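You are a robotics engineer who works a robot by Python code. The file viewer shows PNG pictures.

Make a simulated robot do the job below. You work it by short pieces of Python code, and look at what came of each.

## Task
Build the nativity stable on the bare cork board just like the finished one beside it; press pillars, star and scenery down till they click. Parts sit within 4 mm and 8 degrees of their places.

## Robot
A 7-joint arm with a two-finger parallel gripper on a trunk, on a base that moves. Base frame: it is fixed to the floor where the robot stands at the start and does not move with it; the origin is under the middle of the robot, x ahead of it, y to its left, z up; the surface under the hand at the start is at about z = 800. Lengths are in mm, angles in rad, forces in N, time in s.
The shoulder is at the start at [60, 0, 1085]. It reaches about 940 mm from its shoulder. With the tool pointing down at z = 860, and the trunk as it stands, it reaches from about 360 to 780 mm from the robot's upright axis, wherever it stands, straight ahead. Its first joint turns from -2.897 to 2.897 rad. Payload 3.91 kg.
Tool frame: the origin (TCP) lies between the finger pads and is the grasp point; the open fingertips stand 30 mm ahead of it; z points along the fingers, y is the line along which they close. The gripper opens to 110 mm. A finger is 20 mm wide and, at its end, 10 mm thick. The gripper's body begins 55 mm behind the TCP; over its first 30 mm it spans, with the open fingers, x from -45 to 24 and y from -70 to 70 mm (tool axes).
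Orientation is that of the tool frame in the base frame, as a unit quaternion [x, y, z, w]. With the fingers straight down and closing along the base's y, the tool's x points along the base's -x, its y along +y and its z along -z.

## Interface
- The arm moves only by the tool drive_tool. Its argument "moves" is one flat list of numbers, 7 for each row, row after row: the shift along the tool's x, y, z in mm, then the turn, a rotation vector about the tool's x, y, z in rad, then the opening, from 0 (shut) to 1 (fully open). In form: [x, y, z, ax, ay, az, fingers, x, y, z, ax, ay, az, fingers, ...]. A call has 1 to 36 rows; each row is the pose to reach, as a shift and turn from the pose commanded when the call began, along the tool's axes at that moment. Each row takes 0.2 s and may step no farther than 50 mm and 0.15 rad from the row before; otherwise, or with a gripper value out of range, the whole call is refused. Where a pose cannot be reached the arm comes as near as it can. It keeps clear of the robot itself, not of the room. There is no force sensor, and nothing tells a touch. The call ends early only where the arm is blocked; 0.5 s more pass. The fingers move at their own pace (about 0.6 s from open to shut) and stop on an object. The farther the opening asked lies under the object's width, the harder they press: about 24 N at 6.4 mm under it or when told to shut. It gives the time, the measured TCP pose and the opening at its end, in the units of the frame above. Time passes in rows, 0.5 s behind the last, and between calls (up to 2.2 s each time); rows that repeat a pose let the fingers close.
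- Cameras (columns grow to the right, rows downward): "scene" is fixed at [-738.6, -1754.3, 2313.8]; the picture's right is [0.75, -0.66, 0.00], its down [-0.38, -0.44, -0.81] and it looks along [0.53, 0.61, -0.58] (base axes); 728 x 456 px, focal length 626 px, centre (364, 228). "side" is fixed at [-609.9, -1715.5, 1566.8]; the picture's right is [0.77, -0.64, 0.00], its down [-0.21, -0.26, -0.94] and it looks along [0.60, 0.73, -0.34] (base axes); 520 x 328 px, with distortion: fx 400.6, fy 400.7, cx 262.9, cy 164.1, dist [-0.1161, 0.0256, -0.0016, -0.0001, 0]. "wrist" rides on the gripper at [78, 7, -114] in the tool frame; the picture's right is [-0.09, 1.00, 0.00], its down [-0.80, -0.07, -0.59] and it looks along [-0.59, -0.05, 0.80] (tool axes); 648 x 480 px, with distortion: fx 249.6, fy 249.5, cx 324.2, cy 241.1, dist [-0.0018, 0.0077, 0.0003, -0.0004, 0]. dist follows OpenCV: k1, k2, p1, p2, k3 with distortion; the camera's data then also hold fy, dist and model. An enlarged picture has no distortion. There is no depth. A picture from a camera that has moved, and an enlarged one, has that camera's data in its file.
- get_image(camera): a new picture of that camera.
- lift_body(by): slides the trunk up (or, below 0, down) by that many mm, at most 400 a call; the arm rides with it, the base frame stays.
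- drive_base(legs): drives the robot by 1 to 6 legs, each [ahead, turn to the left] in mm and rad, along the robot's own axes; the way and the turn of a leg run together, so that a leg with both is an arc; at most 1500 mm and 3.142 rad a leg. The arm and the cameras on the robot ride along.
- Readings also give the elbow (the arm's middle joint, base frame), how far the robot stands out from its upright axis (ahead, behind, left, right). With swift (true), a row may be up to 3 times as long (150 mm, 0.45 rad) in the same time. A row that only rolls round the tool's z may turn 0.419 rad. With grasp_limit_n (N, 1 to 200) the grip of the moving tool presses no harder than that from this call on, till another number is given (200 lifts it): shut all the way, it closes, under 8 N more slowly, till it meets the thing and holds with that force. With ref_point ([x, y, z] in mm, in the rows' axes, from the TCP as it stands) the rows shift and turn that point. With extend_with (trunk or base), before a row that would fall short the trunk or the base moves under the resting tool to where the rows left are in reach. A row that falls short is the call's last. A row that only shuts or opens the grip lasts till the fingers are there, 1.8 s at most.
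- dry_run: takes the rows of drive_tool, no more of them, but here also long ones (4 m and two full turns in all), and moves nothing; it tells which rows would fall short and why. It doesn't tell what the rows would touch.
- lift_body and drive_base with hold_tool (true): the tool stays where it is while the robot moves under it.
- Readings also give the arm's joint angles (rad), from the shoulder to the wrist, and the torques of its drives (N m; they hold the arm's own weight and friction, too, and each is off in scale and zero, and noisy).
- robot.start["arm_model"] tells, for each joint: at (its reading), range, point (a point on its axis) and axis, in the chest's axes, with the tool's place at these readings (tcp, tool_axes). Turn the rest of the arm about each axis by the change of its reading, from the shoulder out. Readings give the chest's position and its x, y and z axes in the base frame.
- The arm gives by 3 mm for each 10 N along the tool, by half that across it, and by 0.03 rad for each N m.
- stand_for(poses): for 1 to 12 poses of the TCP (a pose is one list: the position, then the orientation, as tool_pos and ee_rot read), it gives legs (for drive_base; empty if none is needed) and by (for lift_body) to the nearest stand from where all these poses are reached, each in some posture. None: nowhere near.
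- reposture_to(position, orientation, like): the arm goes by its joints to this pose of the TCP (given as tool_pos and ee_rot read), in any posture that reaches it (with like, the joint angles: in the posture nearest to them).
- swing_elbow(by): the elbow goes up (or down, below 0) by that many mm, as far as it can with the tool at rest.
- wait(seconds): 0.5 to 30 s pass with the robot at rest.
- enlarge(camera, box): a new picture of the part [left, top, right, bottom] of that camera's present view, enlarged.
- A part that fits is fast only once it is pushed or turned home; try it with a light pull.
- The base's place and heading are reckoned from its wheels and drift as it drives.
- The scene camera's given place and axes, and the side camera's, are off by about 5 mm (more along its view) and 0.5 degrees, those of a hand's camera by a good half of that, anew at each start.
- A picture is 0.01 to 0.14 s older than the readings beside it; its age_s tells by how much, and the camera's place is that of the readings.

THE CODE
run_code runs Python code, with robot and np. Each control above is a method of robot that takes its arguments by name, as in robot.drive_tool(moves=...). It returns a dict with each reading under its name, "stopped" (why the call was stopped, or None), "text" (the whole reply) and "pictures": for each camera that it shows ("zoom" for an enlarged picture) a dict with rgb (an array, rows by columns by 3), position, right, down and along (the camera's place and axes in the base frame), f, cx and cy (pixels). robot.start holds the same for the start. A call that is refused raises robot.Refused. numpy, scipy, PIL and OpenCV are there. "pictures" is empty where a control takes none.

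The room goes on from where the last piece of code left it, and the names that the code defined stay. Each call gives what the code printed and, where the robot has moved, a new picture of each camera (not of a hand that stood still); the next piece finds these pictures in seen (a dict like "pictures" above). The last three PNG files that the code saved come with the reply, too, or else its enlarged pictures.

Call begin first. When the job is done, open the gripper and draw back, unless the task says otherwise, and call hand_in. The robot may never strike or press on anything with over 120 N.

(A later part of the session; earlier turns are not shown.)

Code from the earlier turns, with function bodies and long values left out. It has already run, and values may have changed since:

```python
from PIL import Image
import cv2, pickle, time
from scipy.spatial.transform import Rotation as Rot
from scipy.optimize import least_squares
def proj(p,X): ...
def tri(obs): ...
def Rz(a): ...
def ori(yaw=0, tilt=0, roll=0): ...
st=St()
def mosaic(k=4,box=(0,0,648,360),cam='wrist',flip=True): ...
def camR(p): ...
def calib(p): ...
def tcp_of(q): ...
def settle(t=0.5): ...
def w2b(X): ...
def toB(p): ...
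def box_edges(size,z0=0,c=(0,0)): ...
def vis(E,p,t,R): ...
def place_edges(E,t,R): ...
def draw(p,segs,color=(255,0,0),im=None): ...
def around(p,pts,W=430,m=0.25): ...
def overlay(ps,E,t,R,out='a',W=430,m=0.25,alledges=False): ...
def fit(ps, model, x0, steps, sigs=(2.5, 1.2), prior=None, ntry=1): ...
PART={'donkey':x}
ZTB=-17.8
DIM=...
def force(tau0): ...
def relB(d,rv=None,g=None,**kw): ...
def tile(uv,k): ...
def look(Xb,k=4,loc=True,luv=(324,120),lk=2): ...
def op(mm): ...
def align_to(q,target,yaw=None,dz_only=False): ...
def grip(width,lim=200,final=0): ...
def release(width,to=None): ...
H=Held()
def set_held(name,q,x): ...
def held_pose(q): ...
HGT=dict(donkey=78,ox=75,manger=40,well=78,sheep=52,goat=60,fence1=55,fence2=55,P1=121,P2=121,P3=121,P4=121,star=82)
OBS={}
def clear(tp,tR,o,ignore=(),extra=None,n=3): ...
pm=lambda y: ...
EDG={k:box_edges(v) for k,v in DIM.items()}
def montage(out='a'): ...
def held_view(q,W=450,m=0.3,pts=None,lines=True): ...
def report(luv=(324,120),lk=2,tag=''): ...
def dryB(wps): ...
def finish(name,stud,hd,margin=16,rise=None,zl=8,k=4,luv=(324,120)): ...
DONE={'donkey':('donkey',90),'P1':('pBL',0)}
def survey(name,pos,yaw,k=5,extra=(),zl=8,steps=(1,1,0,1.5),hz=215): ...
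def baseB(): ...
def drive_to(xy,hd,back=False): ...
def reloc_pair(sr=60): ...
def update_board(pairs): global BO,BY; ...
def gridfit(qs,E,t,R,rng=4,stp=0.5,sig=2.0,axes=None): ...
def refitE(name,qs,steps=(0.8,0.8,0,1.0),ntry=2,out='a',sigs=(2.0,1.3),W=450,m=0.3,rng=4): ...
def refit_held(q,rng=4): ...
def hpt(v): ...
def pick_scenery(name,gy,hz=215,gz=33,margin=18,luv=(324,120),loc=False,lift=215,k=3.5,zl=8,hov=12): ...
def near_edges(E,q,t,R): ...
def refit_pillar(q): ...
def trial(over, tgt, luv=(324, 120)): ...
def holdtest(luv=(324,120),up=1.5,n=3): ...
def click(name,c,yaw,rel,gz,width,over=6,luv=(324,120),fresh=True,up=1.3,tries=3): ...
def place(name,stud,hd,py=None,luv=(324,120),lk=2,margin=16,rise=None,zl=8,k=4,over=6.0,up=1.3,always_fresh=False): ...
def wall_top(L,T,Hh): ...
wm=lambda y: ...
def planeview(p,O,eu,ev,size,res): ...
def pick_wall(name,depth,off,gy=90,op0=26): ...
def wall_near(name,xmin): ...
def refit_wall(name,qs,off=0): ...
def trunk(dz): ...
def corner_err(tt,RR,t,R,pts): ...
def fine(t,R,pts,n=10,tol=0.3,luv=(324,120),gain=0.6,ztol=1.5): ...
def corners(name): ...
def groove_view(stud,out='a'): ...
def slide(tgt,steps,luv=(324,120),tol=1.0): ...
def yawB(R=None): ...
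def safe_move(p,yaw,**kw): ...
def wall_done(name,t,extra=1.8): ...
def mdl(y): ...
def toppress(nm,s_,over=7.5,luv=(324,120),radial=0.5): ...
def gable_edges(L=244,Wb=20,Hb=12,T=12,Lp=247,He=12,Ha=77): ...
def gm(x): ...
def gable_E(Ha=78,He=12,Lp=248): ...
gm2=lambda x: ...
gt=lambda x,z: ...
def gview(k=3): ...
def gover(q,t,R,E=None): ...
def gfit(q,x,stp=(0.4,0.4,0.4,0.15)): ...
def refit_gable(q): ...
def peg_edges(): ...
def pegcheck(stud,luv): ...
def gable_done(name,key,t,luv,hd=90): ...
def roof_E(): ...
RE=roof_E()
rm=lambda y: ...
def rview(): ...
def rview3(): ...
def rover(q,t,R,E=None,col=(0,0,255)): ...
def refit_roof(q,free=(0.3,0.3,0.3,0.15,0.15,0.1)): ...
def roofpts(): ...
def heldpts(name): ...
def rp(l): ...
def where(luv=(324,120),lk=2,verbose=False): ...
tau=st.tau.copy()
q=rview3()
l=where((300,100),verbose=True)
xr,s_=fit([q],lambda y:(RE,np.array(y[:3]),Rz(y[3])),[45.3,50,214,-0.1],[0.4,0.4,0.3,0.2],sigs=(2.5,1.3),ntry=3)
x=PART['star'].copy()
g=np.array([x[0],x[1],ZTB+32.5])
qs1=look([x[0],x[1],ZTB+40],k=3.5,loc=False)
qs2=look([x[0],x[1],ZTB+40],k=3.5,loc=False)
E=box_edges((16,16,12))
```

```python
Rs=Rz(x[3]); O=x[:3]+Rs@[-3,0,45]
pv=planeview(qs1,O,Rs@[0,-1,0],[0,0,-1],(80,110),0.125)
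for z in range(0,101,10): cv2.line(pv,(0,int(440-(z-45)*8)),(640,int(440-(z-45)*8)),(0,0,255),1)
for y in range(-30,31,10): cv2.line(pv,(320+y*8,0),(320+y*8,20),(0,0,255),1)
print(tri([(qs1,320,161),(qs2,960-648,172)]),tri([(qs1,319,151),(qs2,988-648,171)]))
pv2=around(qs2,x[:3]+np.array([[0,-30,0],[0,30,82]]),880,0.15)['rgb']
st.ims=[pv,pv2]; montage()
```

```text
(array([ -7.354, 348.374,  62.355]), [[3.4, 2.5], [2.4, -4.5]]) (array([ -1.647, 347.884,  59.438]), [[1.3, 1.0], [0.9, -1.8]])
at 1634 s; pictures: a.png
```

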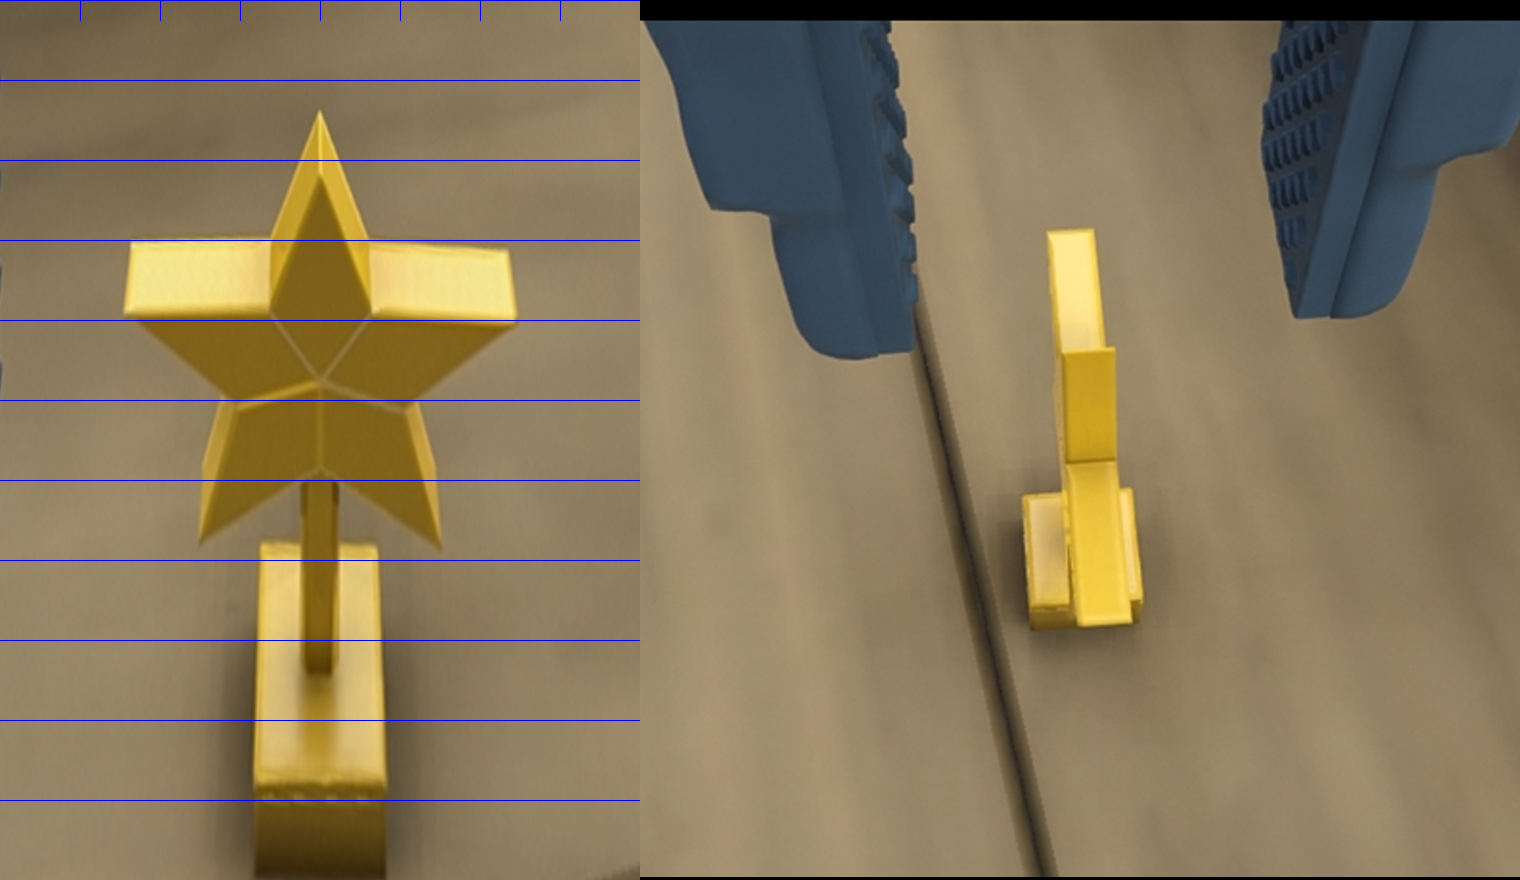

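```python
def star_E():
    E=list(box_edges((16,16,12))); up=[0,0,1]
    E=[e for e in E if not (abs(e[0][1]-8)<1e-6 and abs(e[1][1]-8)<1e-6)]
    E.append([[-3,0,78],[3,0,78],up,up])
    for s in(1,-1):
        E.append([[-3,s*24.7,60],[3,s*24.7,60],up,up])
        for b in(1,-1): E.append([[b*3,s*8,60.4],[b*3,s*24.7,60],up,up])
    for b in(1,-1): E.append([[b*3,0,78],[b*3,-6.3,60.5],up,up])
    E.append([[-3,-6.3,60.5],[3,-6.3,60.5],up,up])
    return np.array(E,float)
SE=star_E(); EDG['star']=SE; sm=lambda y:(SE,np.array(y[:3]),Rz(y[3]))
x1,s_=fit([qs2],sm,x[:4],[0.4,0.4,0.4,0.6],sigs=(2.5,1.3),ntry=4); print(x1.round(2),s_)
xa,s_=fit([qs1],lambda y:(box_edges((16,16,12)),np.array(y[:3]),Rz(y[3])),x[:4],[0.4,0.4,0,0.6],sigs=(2.5,1.3),ntry=4); print(xa.round(2),s_)
st.ims=[overlay([qs2],SE,x1[:3],Rz(x1[3]),out=None,W=500,m=0.15)]
d,dy=align_to(qs2,[x1[0],x1[1],ZTB+32.5],x1[3]+90); print(d,dy); assert np.hypot(*d[:2])<4 and abs(dy)<3
relB([d[0],d[1],0],[0,0,dy],v=5); relB([0,0,-50],v=12); settle()
q=look([x[0],x[1],ZTB+40],k=2.5,loc=False); x2,s_=fit([q],sm,x1,[0.4,0.4,0.4,0.6],sigs=(2.5,1.3),ntry=4); print(x2.round(2),s_)
st.ims.append(overlay([q],SE,x2[:3],Rz(x2[3]),out=None,W=500,m=0.15))
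d,dy=align_to(q,[x2[0],x2[1],ZTB+32.5],x2[3]+90); print(d,dy); assert np.hypot(*d[:2])<3 and abs(dy)<3
relB([d[0]*.8,d[1]*.8,0],[0,0,dy*.8],v=5); relB([0,0,d[2]+4],v=8); settle()
q=look([x[0],x[1],ZTB+35],k=2,loc=False); x3,s_=fit([q],sm,x2,[0.4,0.4,0.4,0.6],sigs=(2.5,1.3),ntry=4); print(x3.round(2),s_)
st.ims.append(overlay([q],SE,x3[:3],Rz(x3[3]),out=None,W=500,m=0.15)); montage()
d,dy=align_to(q,x3[:3]+[0,0,32.5],x3[3]+90); print(d,dy)
```

```text
[ -4.95 348.6  -19.65 -10.28] 11.430315778281336
[ -4.32 348.88 -17.8  -10.18] 5.70950232473288
[   0.315    1.819 -102.82 ] -0.9284915509827272
[ -4.96 348.44 -20.06  -9.31] 10.426567889058072
[  0.131   0.549 -51.128] 0.855572271239879
[ -4.49 347.51 -17.24 -10.38] 8.107598452258141
[ 0.27  -0.47  -4.432] -0.793059538578234
at 1639 s; pictures: scene, wrist, side, a.png
```

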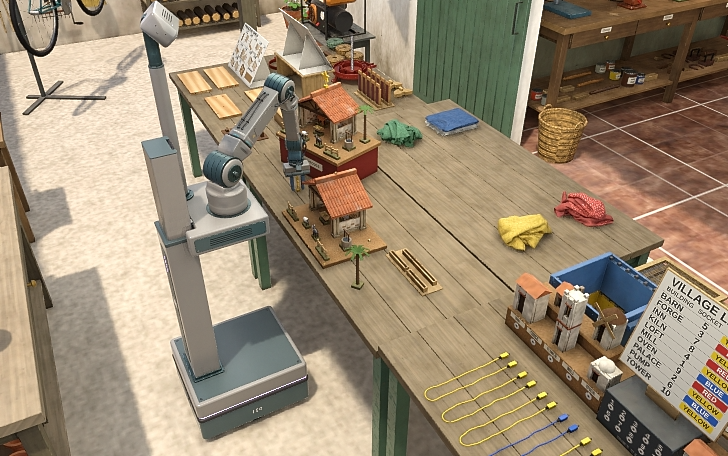

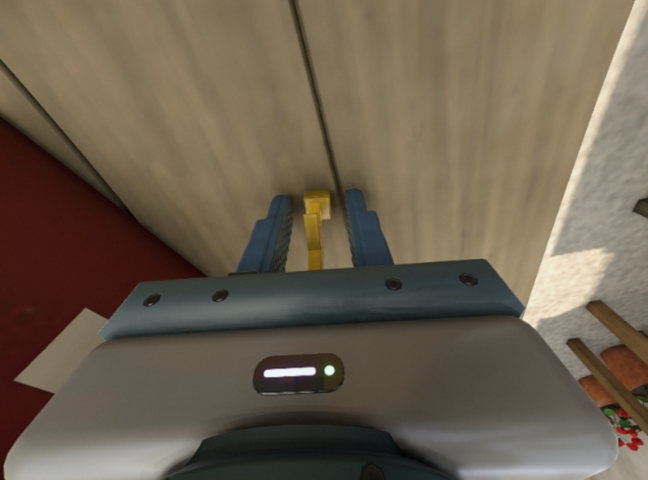

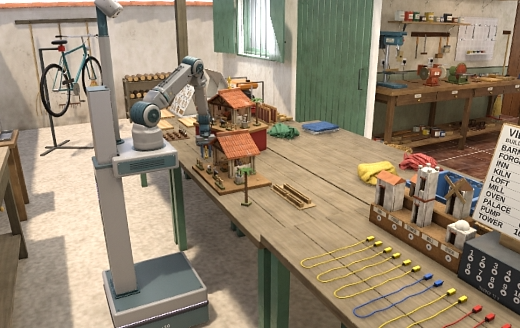

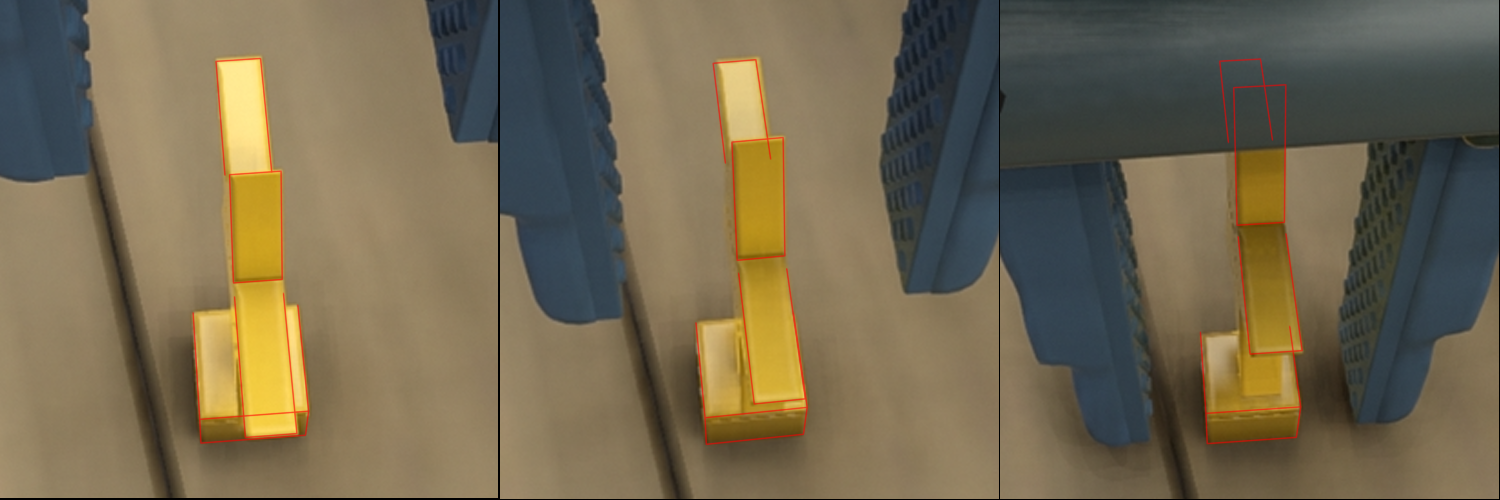

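```python
relB([d[0]*.7,d[1]*.7,-4.2],[0,0,-0.6],v=2); settle(); print(w2b(st.p)[2]-ZTB); grip(16); settle()
SEN=np.array([e for e in SE if max(e[0][2],e[1][2])<70 and max(e[0][1],e[1][1])<=8.01])
q=look([x[0],x[1],ZTB+25],k=4,loc=False); tp,tR=tcp_of(q); x4=x3.copy(); x4[2]=ZTB; x4[3]=yawB(tR)-90
x4,s_=fit([q],lambda y:(SEN,np.array(y[:3]),Rz(y[3])),x4,[0.3,0.3,0.3,0],sigs=(2.5,1.3),ntry=4); print(x4.round(2),s_)
set_held('star',q,x4); H.E=SEN; H.w=16; print(np.degrees(Rot.from_matrix(H.R@(Rz(-90).T@ori(0))).as_rotvec()))
st.ims=[overlay([q],SEN,x4[:3],Rz(x4[3]),out=None,W=600,m=0.15)]
relB([0,0,5],v=2); relB([0,0,25],v=8); settle(); q=look(hpt([0,0,5]),k=4,loc=False); st.ims.append(held_view(q,600,0.15)); st.ims.append(held_view(q,600,0.15,lines=False)); montage(); del OBS['star']; print(st.open)
```

```text
32.89786500509449
grip: opening 15.2
[ -5.02 347.91 -16.76 -10.16] 6.0097997094975115
in tool [ 0.75  0.11 32.55]
[-0.181 -0.307 -0.   ]
15.2
at 1646 s; pictures: scene, wrist, side, a.png
```

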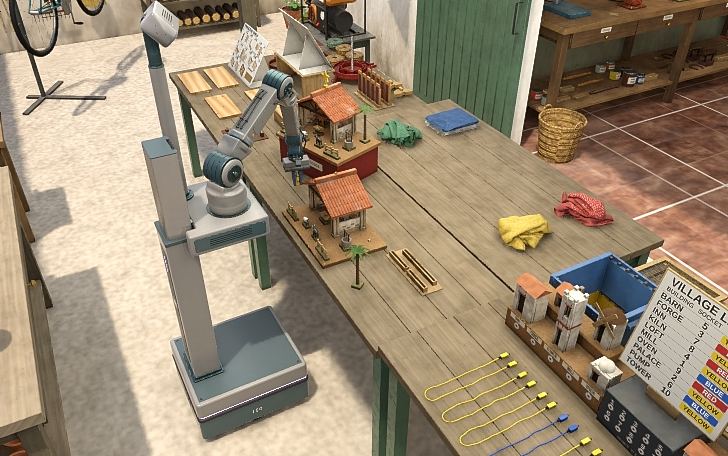

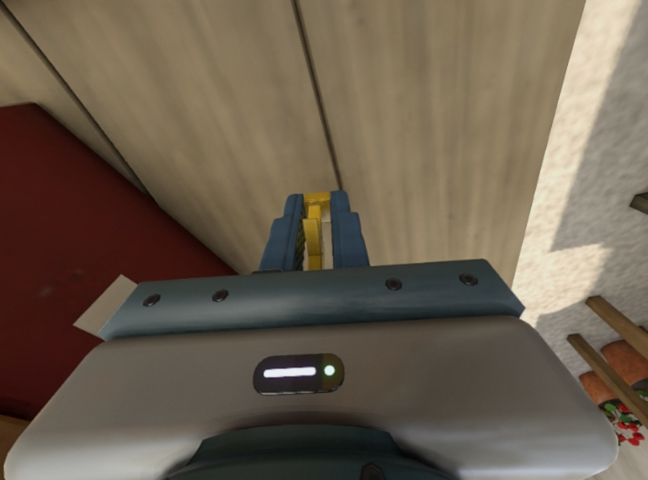

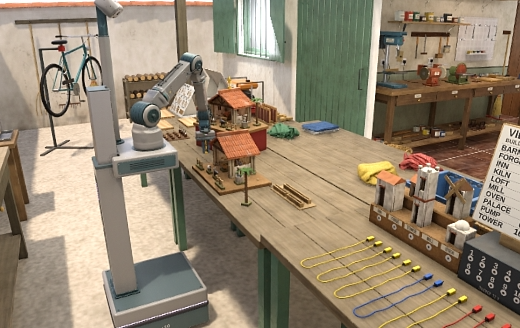

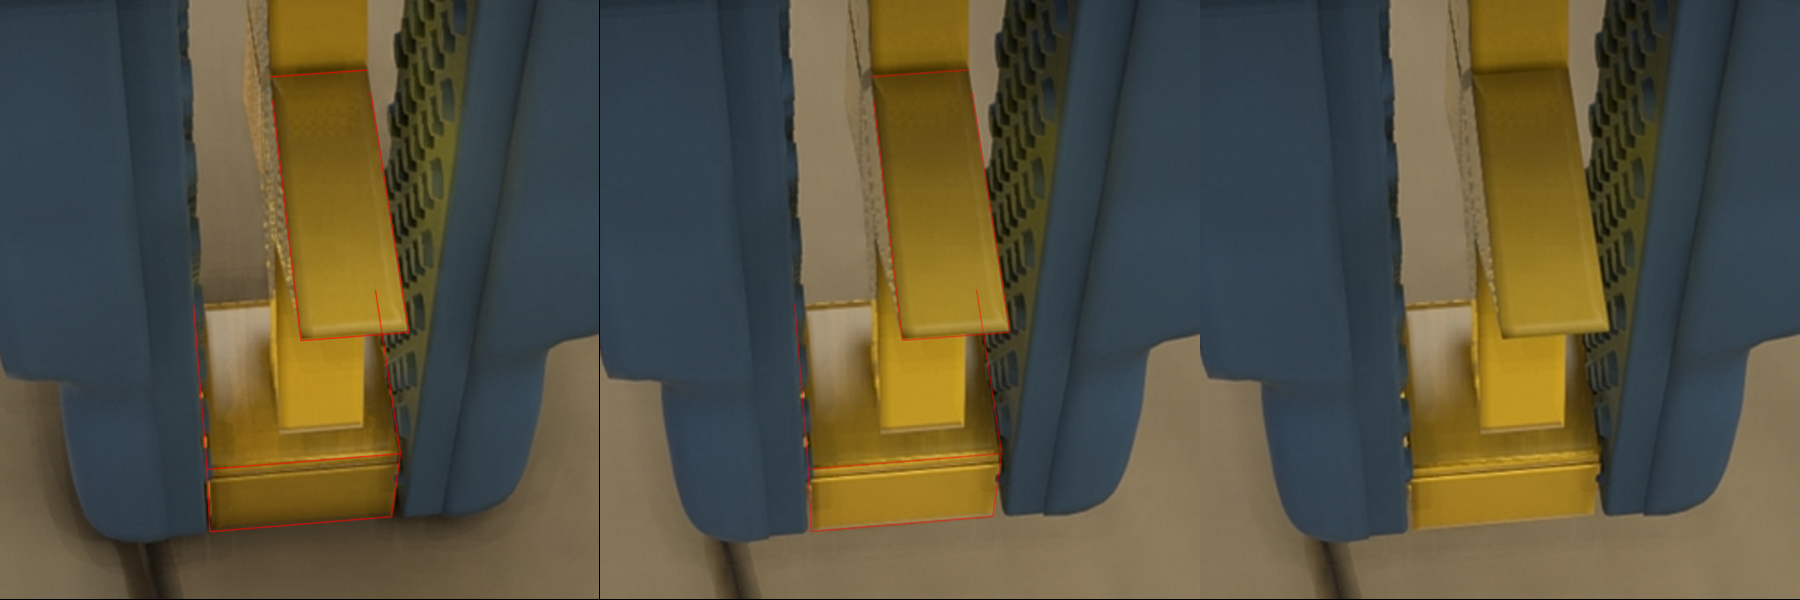

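```python
H.R=Rot.from_rotvec(np.radians([0,-0.3,0])).as_matrix()@(Rz(-90).T@ori(0)).T; H.t=np.array([0.6,0.05,32.9])
print((ori(90)@H.R).round(3))
st.yaw=yawB(); p=w2b(st.cp); safe_move([p[0]-20,p[1],310],80,held=True,v=25); safe_move([45,50,310],90,held=True,v=25); safe_move([45,50,292],90,held=True,v=10); settle()
l=where((470,110),verbose=True)
q=toB(calib(mosaic(3,(108,0,540,320))))
for k_ in('position','right','down','along'): q[k_]=l[k_]
xr,s_=fit([q],lambda y:(RE,np.array(y[:3]),Rz(y[3])),[45,49.6,214.2,-0.15],[0.3,0.3,0.3,0.2],sigs=(2.5,1.3),ntry=3); print('roof',xr.round(2),s_)
Image.fromarray(rover(q,xr[:3],Rz(xr[3]),RE)).save('a.png')
STE=RE[(np.abs(RE[:,:2,:2]).max((1,2))<5)]
qz=look([45,50,218],k=6,luv=(470,110)); xs,s_=fit([qz],lambda y:(STE,np.array(y[:3]),Rz(y[3])),xr,[0.3,0.3,0,0],sigs=(2.5,1.3),ntry=3); print('stud',xs.round(2),s_)
overlay([qz],STE,xs[:3],Rz(xs[3]),out='b',W=600,m=1.2); None
```

```text
[[ 1.    -0.    -0.   ]
 [-0.     1.    -0.005]
 [ 0.     0.005  1.   ]]
loc n 7 res mm 0.06 d [ 0.09 -0.05  0.65] [-0.03  0.03 -0.13]
roof [ 45.48  49.16 215.03  -0.25] 28.0562634458587
loc n 6 res mm 0.07 d [ 0.09 -0.06  0.73] [-0.02  0.03 -0.12]
stud [ 45.55  49.37 215.03  -0.25] 4.062093210435911
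at 1653 s; pictures: scene, wrist, side, a.png, b.png
```

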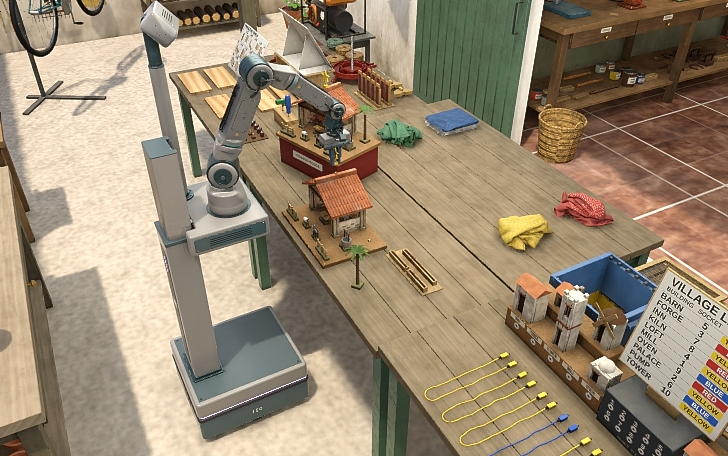

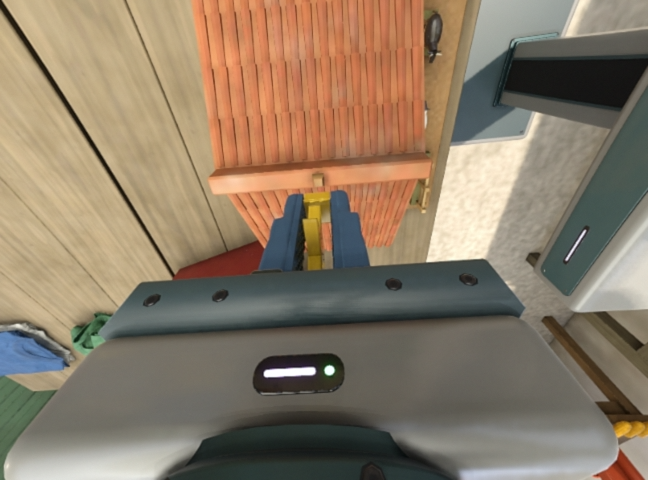

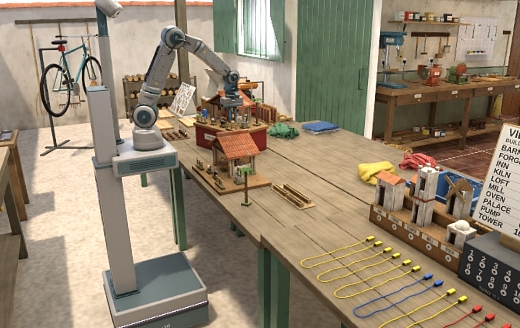

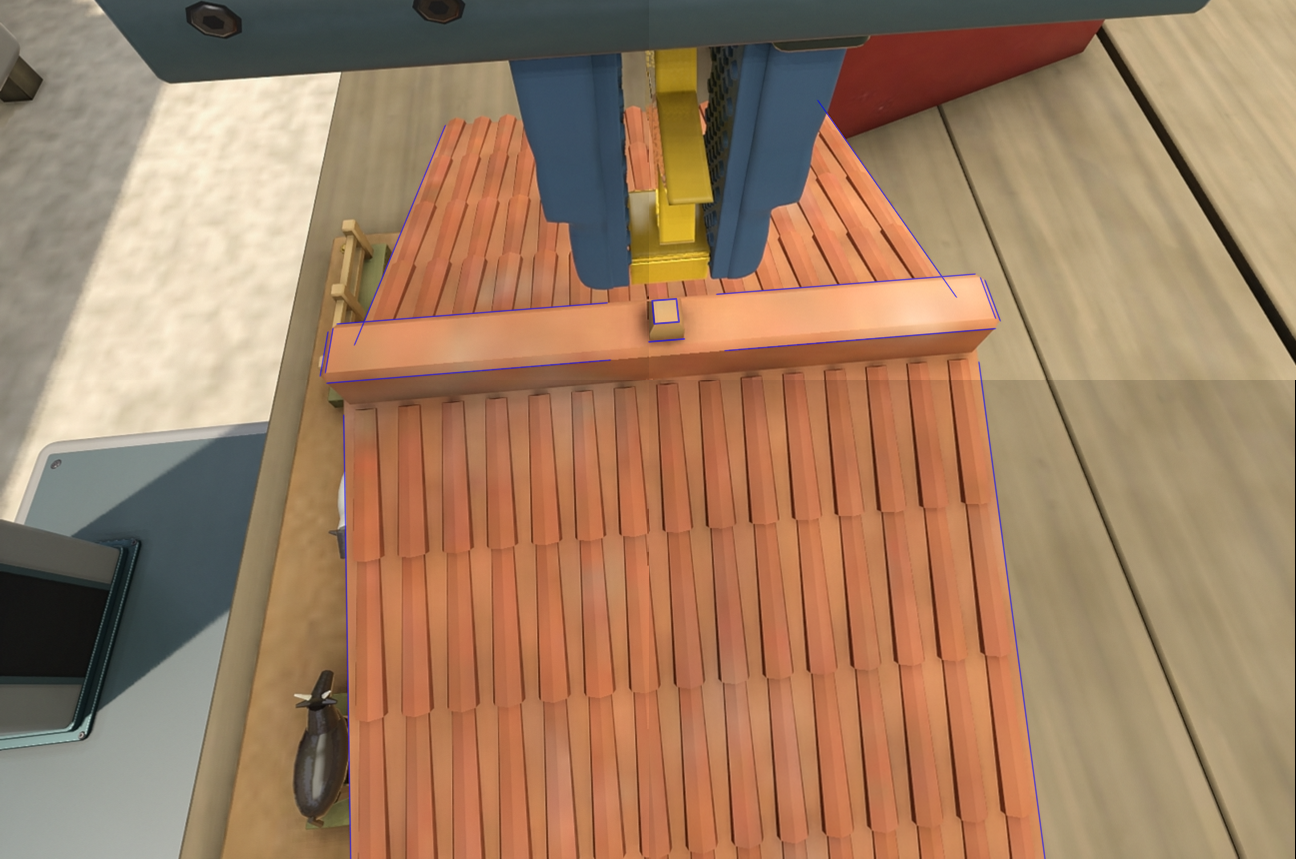

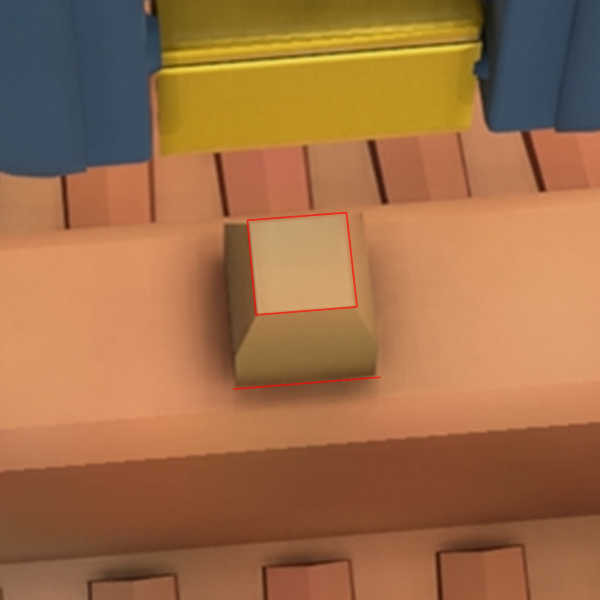

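```python
def rtile(): return toB(calib(tile((324,120),2)))
RREF=rtile()
qz=look([45,50,218],k=6,loc=False); q=toB(calib(mosaic(3,(108,0,540,320))))
xr,s_=fit([q],lambda y:(RE,np.array(y[:3]),Rz(y[3])),[45,49.6,214.2,-0.15],[0.3,0.3,0.3,0.2],sigs=(2.5,1.3),ntry=3); print('roof',xr.round(2))
xr[2]=214.2
xs,s_=fit([qz],lambda y:(STE,np.array(y[:3]),Rz(y[3])),xr,[0.3,0.3,0,0],sigs=(2.5,1.3),ntry=3); print('stud',xs.round(2))
RF0=xs.copy(); sl=np.radians(28)
def slopeview(p,res=0.25):
    Rr=Rz(RF0[3]); O=RF0[:3]+Rr@[0,-60,-17-60*np.tan(sl)+1.2]; eu=Rr@[1,0,0]; ev=Rr@[0,-np.cos(sl),-np.sin(sl)]
    im=planeview(p,O,eu,ev,(170,104),res); nu,nv=im.shape[1],im.shape[0]
    return cv2.cvtColor(im,cv2.COLOR_RGB2GRAY),(lambda uv:O+np.outer((uv[:,0]-nu//2)*res,eu)+np.outer((uv[:,1]-nv//2)*res,ev))
def nrm(g):
    g=g.astype(np.float32); h=cv2.GaussianBlur(g,(0,0),1.2)-cv2.GaussianBlur(g,(0,0),8); return np.clip(128+h*45/h.std(),0,255).astype(np.uint8)
def roofloc(p=None,verbose=False):
    q=rtile() if p is None else p; R_=camR(q); C_=q['position'].copy()
    g0,f=slopeview(RREF); m0=cv2.erode((g0>15).astype(np.uint8),np.ones((25,25))); a=nrm(g0)
    pts=cv2.goodFeaturesToTrack(a,200,0.05,14,mask=m0,blockSize=7)
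    for it in range(2):
        g1,_=slopeview(q); b=nrm(g1); m1=cv2.erode((g1>15).astype(np.uint8),np.ones((31,31)))
        p1,s1,e1=cv2.calcOpticalFlowPyrLK(a,b,pts,None,winSize=(31,31),maxLevel=1,criteria=(3,50,0.003))
        u0=pts[:,0]; u1=p1[:,0]; ok=(s1[:,0]>0)&(m1[u0[:,1].astype(int),u0[:,0].astype(int)]>0); X=f(u0[ok]); uv=proj(q,f(u1[ok]))
        def rs(x):
            Rm=Rot.from_rotvec(x[3:]).as_matrix()@R_; c=(X-C_-x[:3])@Rm
            e=(c[:,:2]/c[:,2:]-(uv-[q['cx'],q['cy']])/q['f'])*c[:,2:]
            return np.r_[e.ravel()/0.15,x[:3]/1.0,x[3:]/0.002]
        s=least_squares(rs,np.zeros(6),loss='soft_l1',x_scale=[1,1,1,.003,.003,.003])
        q=dict(q); q['position']=C_+s.x[:3]; q['right'],q['down'],q['along']=(Rot.from_rotvec(s.x[3:]).as_matrix()@R_).T
    q['loc']=int(ok.sum())
    if verbose: print('roofloc n',q['loc'],'res %.2f'%(np.median(np.abs(s.fun[:-6]))*0.15),s.x[:3].round(2),np.degrees(s.x[3:]).round(2))
    return q
_where2=where
def where(luv=(324,120),lk=2,verbose=False):
    return roofloc(verbose=verbose) if isinstance(luv,str) and luv=='roof' else _where2(luv,lk,verbose)
ST=RF0[:3].copy(); SR=Rz(RF0[3]); SP=np.array([[5,5,0],[-5,5,0],[5,-5,0],[-5,-5,0],[0,0,40]],float)
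print(held_pose(roofloc(verbose=True))[0])
relB([0,0,-28],v=7); settle(); print(held_pose(roofloc(verbose=True))[0])
t,R,ce=fine(ST+[0,0,12.5],SR,SP,luv='roof',tol=0.3,n=10)
l=roofloc(verbose=True); q=look(ST+[0,0,12],k=5,loc=False)
for k_ in('position','right','down','along'): q[k_]=l[k_]
im=around(q,ST+np.array([[-25,-10,-5],[25,10,30]]),800,0.0); tt,RR=held_pose(l)
a_=draw(im,place_edges(RE,ST,SR)[vis(RE,im,ST,SR)],(0,0,255)); a_=draw(im,place_edges(SEN,tt,RR)[vis(SEN,im,tt,RR)],im=a_); st.ims=[a_,im['rgb']]; montage()
```

```text
roof [ 45.38  49.31 214.43  -0.12]
stud [ 45.4   49.57 214.2   -0.12]
roofloc n 64 res 0.00 [-0.01  0.01  0.  ] [-0. -0. -0.]
[ 44.586  48.32  258.625]
roofloc n 64 res 0.02 [-1.13  0.25 -0.44] [0.06 0.   0.12]
[ 45.723  48.181 230.911]
  n 64 error [-0.36  1.42 -4.27] [-0.45  0.08 -0.42] corner 1.74
  n 64 error [-0.01  0.05 -0.2 ] [-0.03 -0.18  0.08] corner 0.14
roofloc n 64 res 0.03 [-0.03 -0.09 -0.38] [ 0.12 -0.04  0.09]
at 1656 s; pictures: scene, wrist, side, a.png
```

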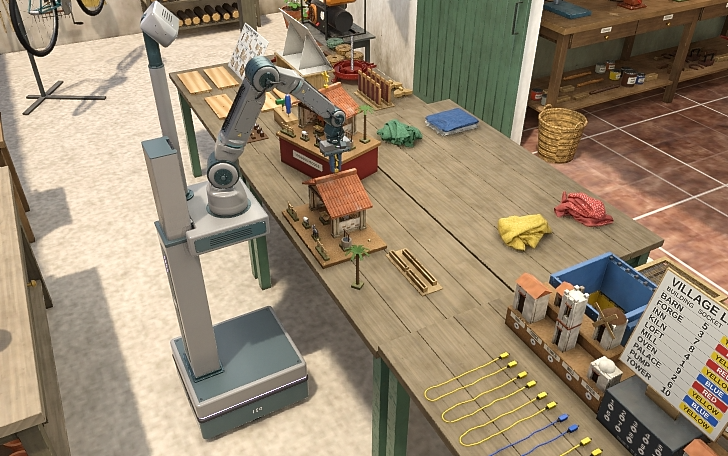

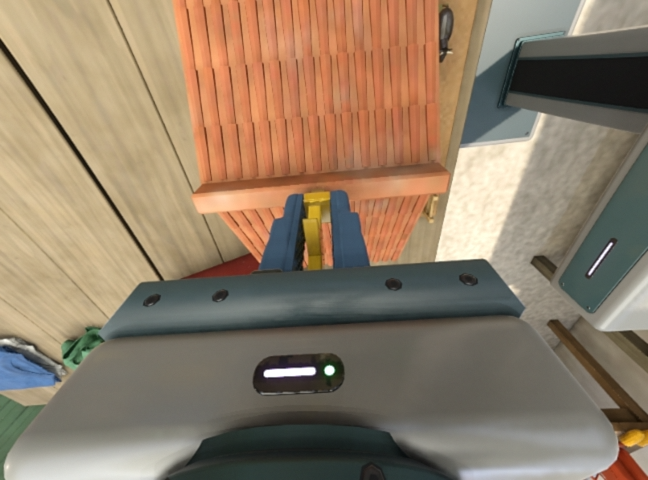

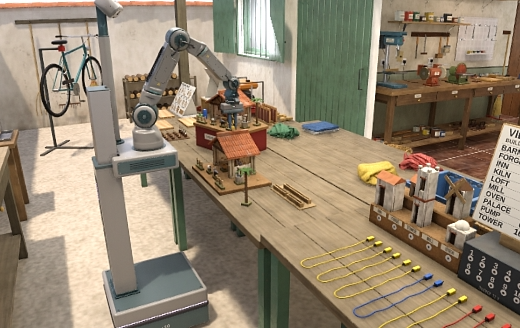

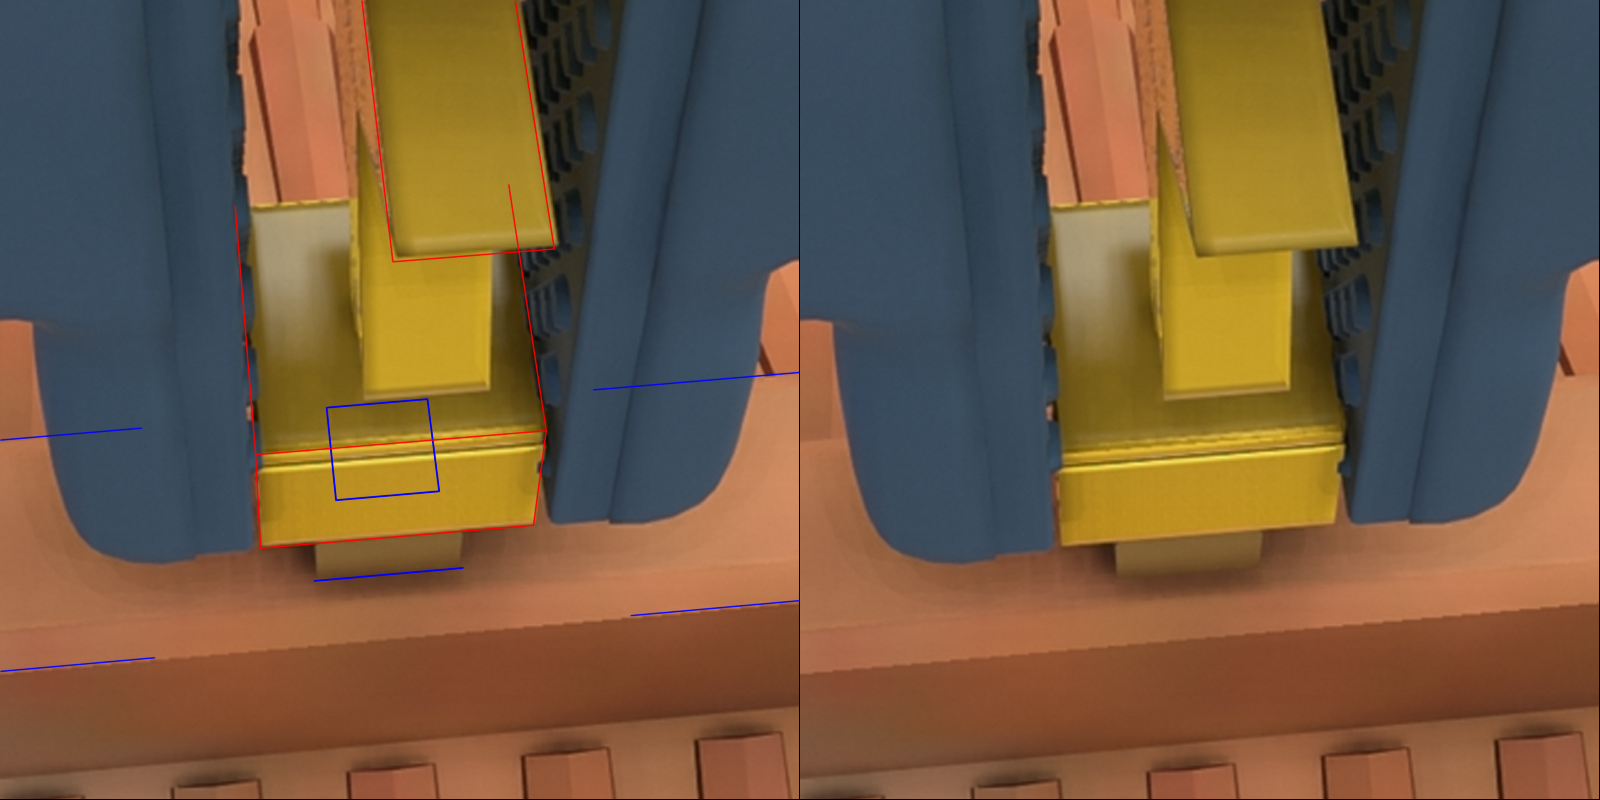

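```python
settle(); tau=st.tau.copy(); ok,t=slide(ST,[-5,-3,-3,-2],luv='roof'); print(ok,t); assert ok
h=t[2]-ST[2]; trunk(-h-1.5); t,R=report('roof'); print('F',force(tau).round(1))
trunk(-4.5); settle(0.7); t,R=report('roof'); print('F',force(tau).round(1)); zseat=t[2]
l=roofloc(); q=look(ST+[0,0,12],k=5,loc=False)
for k_ in('position','right','down','along'): q[k_]=l[k_]
im=around(q,ST+np.array([[-25,-10,-5],[25,10,30]]),700,0.0); tt,RR=held_pose(l)
a_=draw(im,place_edges(RE,ST,SR)[vis(RE,im,ST,SR)],(0,0,255)); a_=draw(im,place_edges(SEN,tt,RR)[vis(SEN,im,tt,RR)],im=a_); st.ims=[a_,im['rgb']]; montage()
trunk(4.0); t,R=report('roof'); print('F',force(tau).round(1))
```

```text
part [ 45.47  49.71 222.28] rpy [-0.01  0.09 -0.2 ] open 15.2 n 64
    lag 0.35 F [-0.2 -0.1  0.3]
 part [ 45.04  48.86 219.16] rpy [-0.    0.07 -0.21] open 15.2 n 64
    lag -0.11 F [ 0.  -0.2  0.2]
 part [ 45.15  48.91 215.66] rpy [ 0.05  0.1  -0.21] open 15.2 n 64
    lag -0.50 F [-0.1 -0.2  0.4]
True [ 45.149  48.907 215.659]
 part [ 45.23  49.18 214.55] rpy [ 0.13 -0.   -0.22] open 15.2 n 64
F [ 1.1 -0.1  2. ]
 part [ 45.23  49.19 214.52] rpy [ 0.09 -0.08 -0.22] open 15.2 n 64
F [ 3.2 -1.1 10.9]
 part [ 45.23  49.21 214.5 ] rpy [ 0.06 -0.05 -0.23] open 15.2 n 64
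F [ 1.6 -1.   3.8]
at 1665 s; pictures: scene, wrist, side, a.png
```

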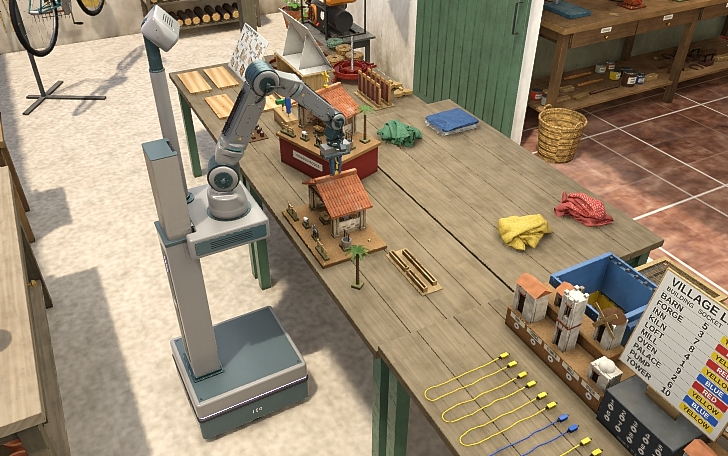

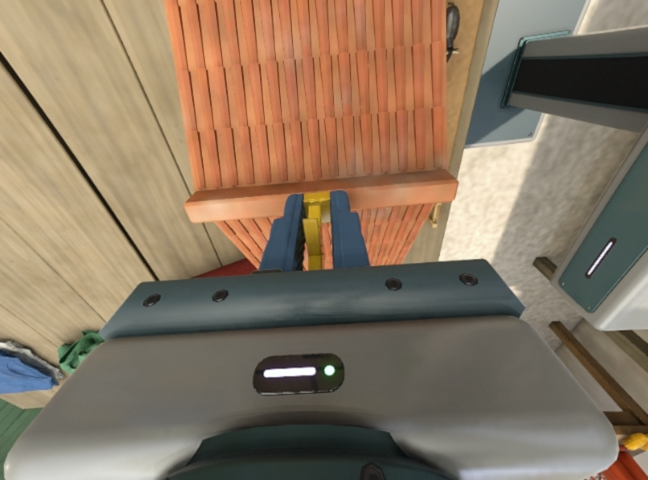

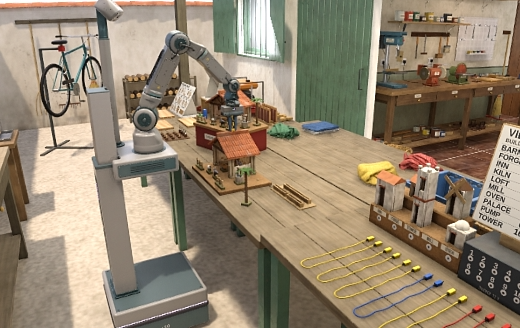

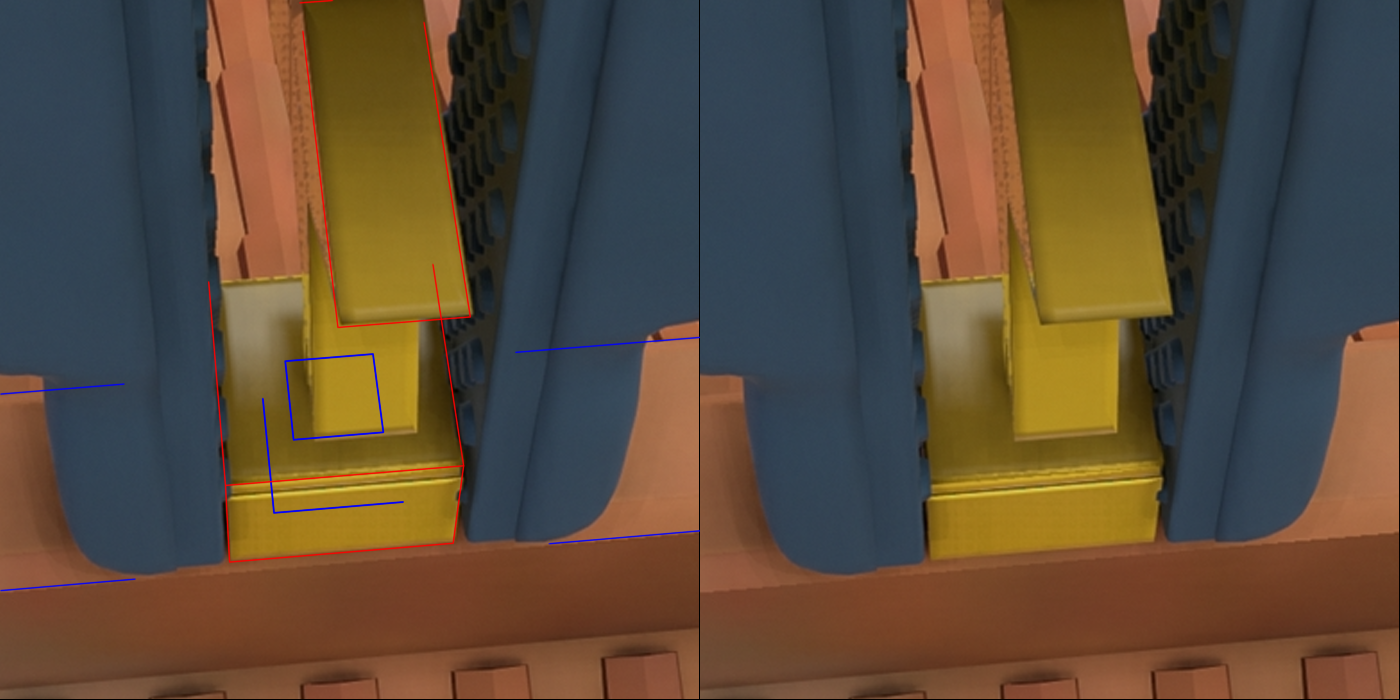

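```python
def star_pull(n=9):
    t0,_=held_pose(roofloc()); z0=w2b(st.p)[2]; up=0; res_='?'
    for i in range(n):
        relB([0,0,0.5],v=1); up+=0.5; settle(); t1,_=held_pose(roofloc()); F=force(tau)
        print('up %.1f  star-roof %.2f  tcp %.2f  F'%(up,t1[2]-t0[2],w2b(st.p)[2]-z0),F.round(1))
        if t1[2]-t0[2]>0.5: res_='LOOSE'; break
        if F[2]<-1.3 or w2b(st.p)[2]-z0>1.2: res_='HOLDS'; break
    return res_,up
res_,up=star_pull(); print(res_)
```

```text
up 0.5  star-roof 0.03  tcp 0.00  F [ 0.9 -1.1  2.2]
up 1.0  star-roof 0.02  tcp 0.00  F [ 0.6 -0.8  2.6]
up 1.5  star-roof 0.01  tcp 0.00  F [ 0.9 -1.3  2.2]
up 2.0  star-roof 0.04  tcp 0.00  F [-0.3 -0.8  0.8]
up 2.5  star-roof 0.05  tcp 0.00  F [-0.4 -0.6  0.3]
up 3.0  star-roof 0.01  tcp 0.20  F [-1.6 -0.6 -1.3]
HOLDS
at 1670 s; pictures: scene, wrist, side, 3011_zoom.png, 3014_zoom.png, 3017_zoom.png
```

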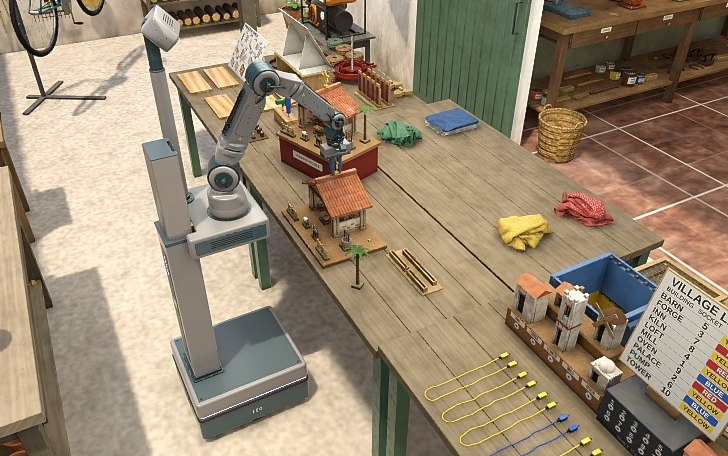

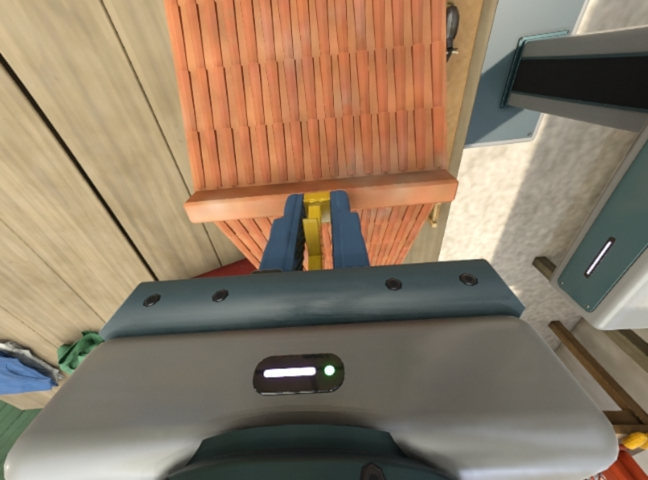

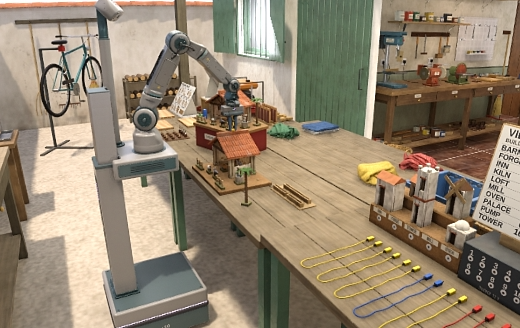

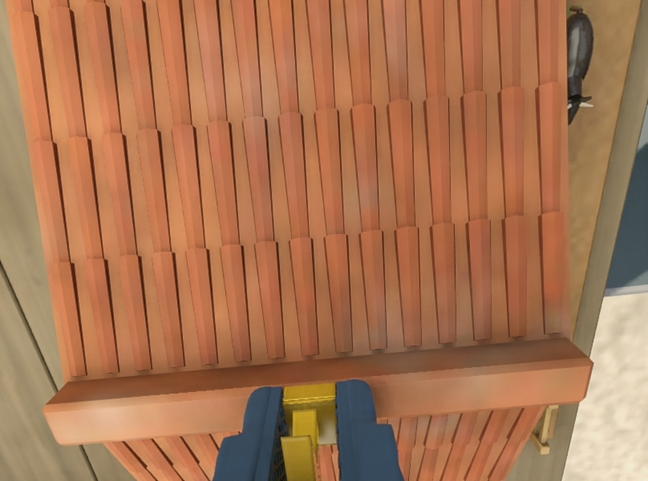

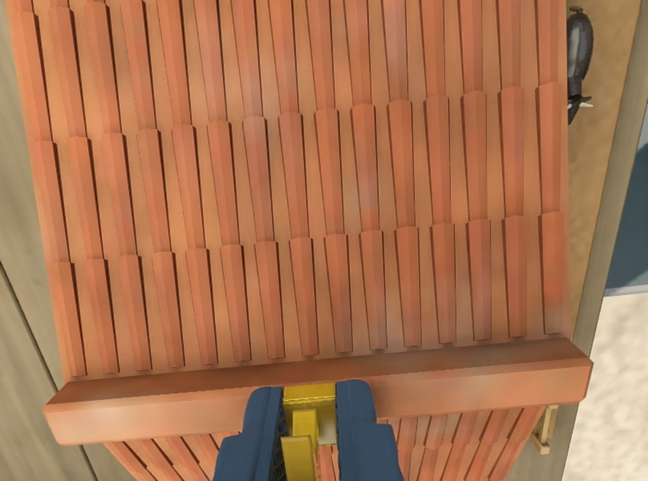

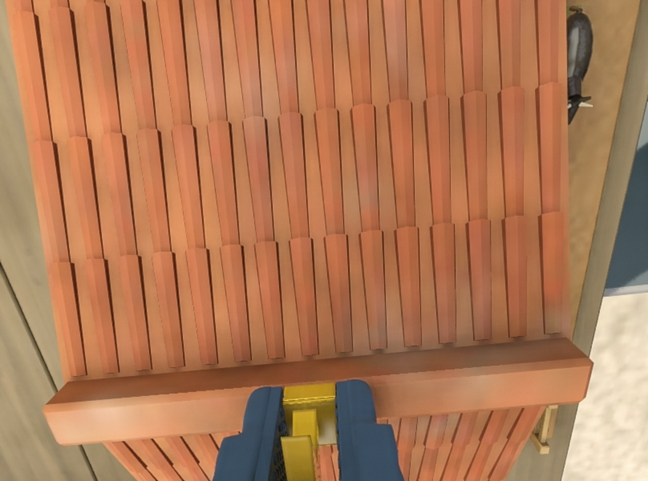

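```python
t0,_=held_pose(roofloc()); z0=w2b(st.p)[2]; up=0
for i in range(3):
    relB([0,0,0.5],v=1); up+=0.5; settle(); t1,_=held_pose(roofloc()); F=force(tau)
    print('up %.1f  star-roof %.2f  tcp %.2f  F'%(up,t1[2]-t0[2],w2b(st.p)[2]-z0),F.round(1))
    if t1[2]-t0[2]>0.5 or w2b(st.p)[2]-z0>0.6 or F[2]<-2.6: break
relB([0,0,-up-2.0],v=0.7); t,R=report('roof'); print(force(tau).round(1), w2b(st.p)[2]-z0)
```

```text
up 0.5  star-roof 0.04  tcp 0.00  F [-0.6 -0.2 -1.9]
up 1.0  star-roof -0.02  tcp -0.10  F [-0.6 -0.1 -2.1]
up 1.5  star-roof 0.02  tcp -0.10  F [-0.8  0.1 -2.3]
 part [ 45.24  49.19 214.53] rpy [ 0.1   0.02 -0.23] open 15.2 n 64
[ 1.2 -1.1  1.7] -1.2000000000000455
at 1674 s; pictures: scene, wrist, side, 3025_zoom.png, 3028_zoom.png, 3031_zoom.png
```

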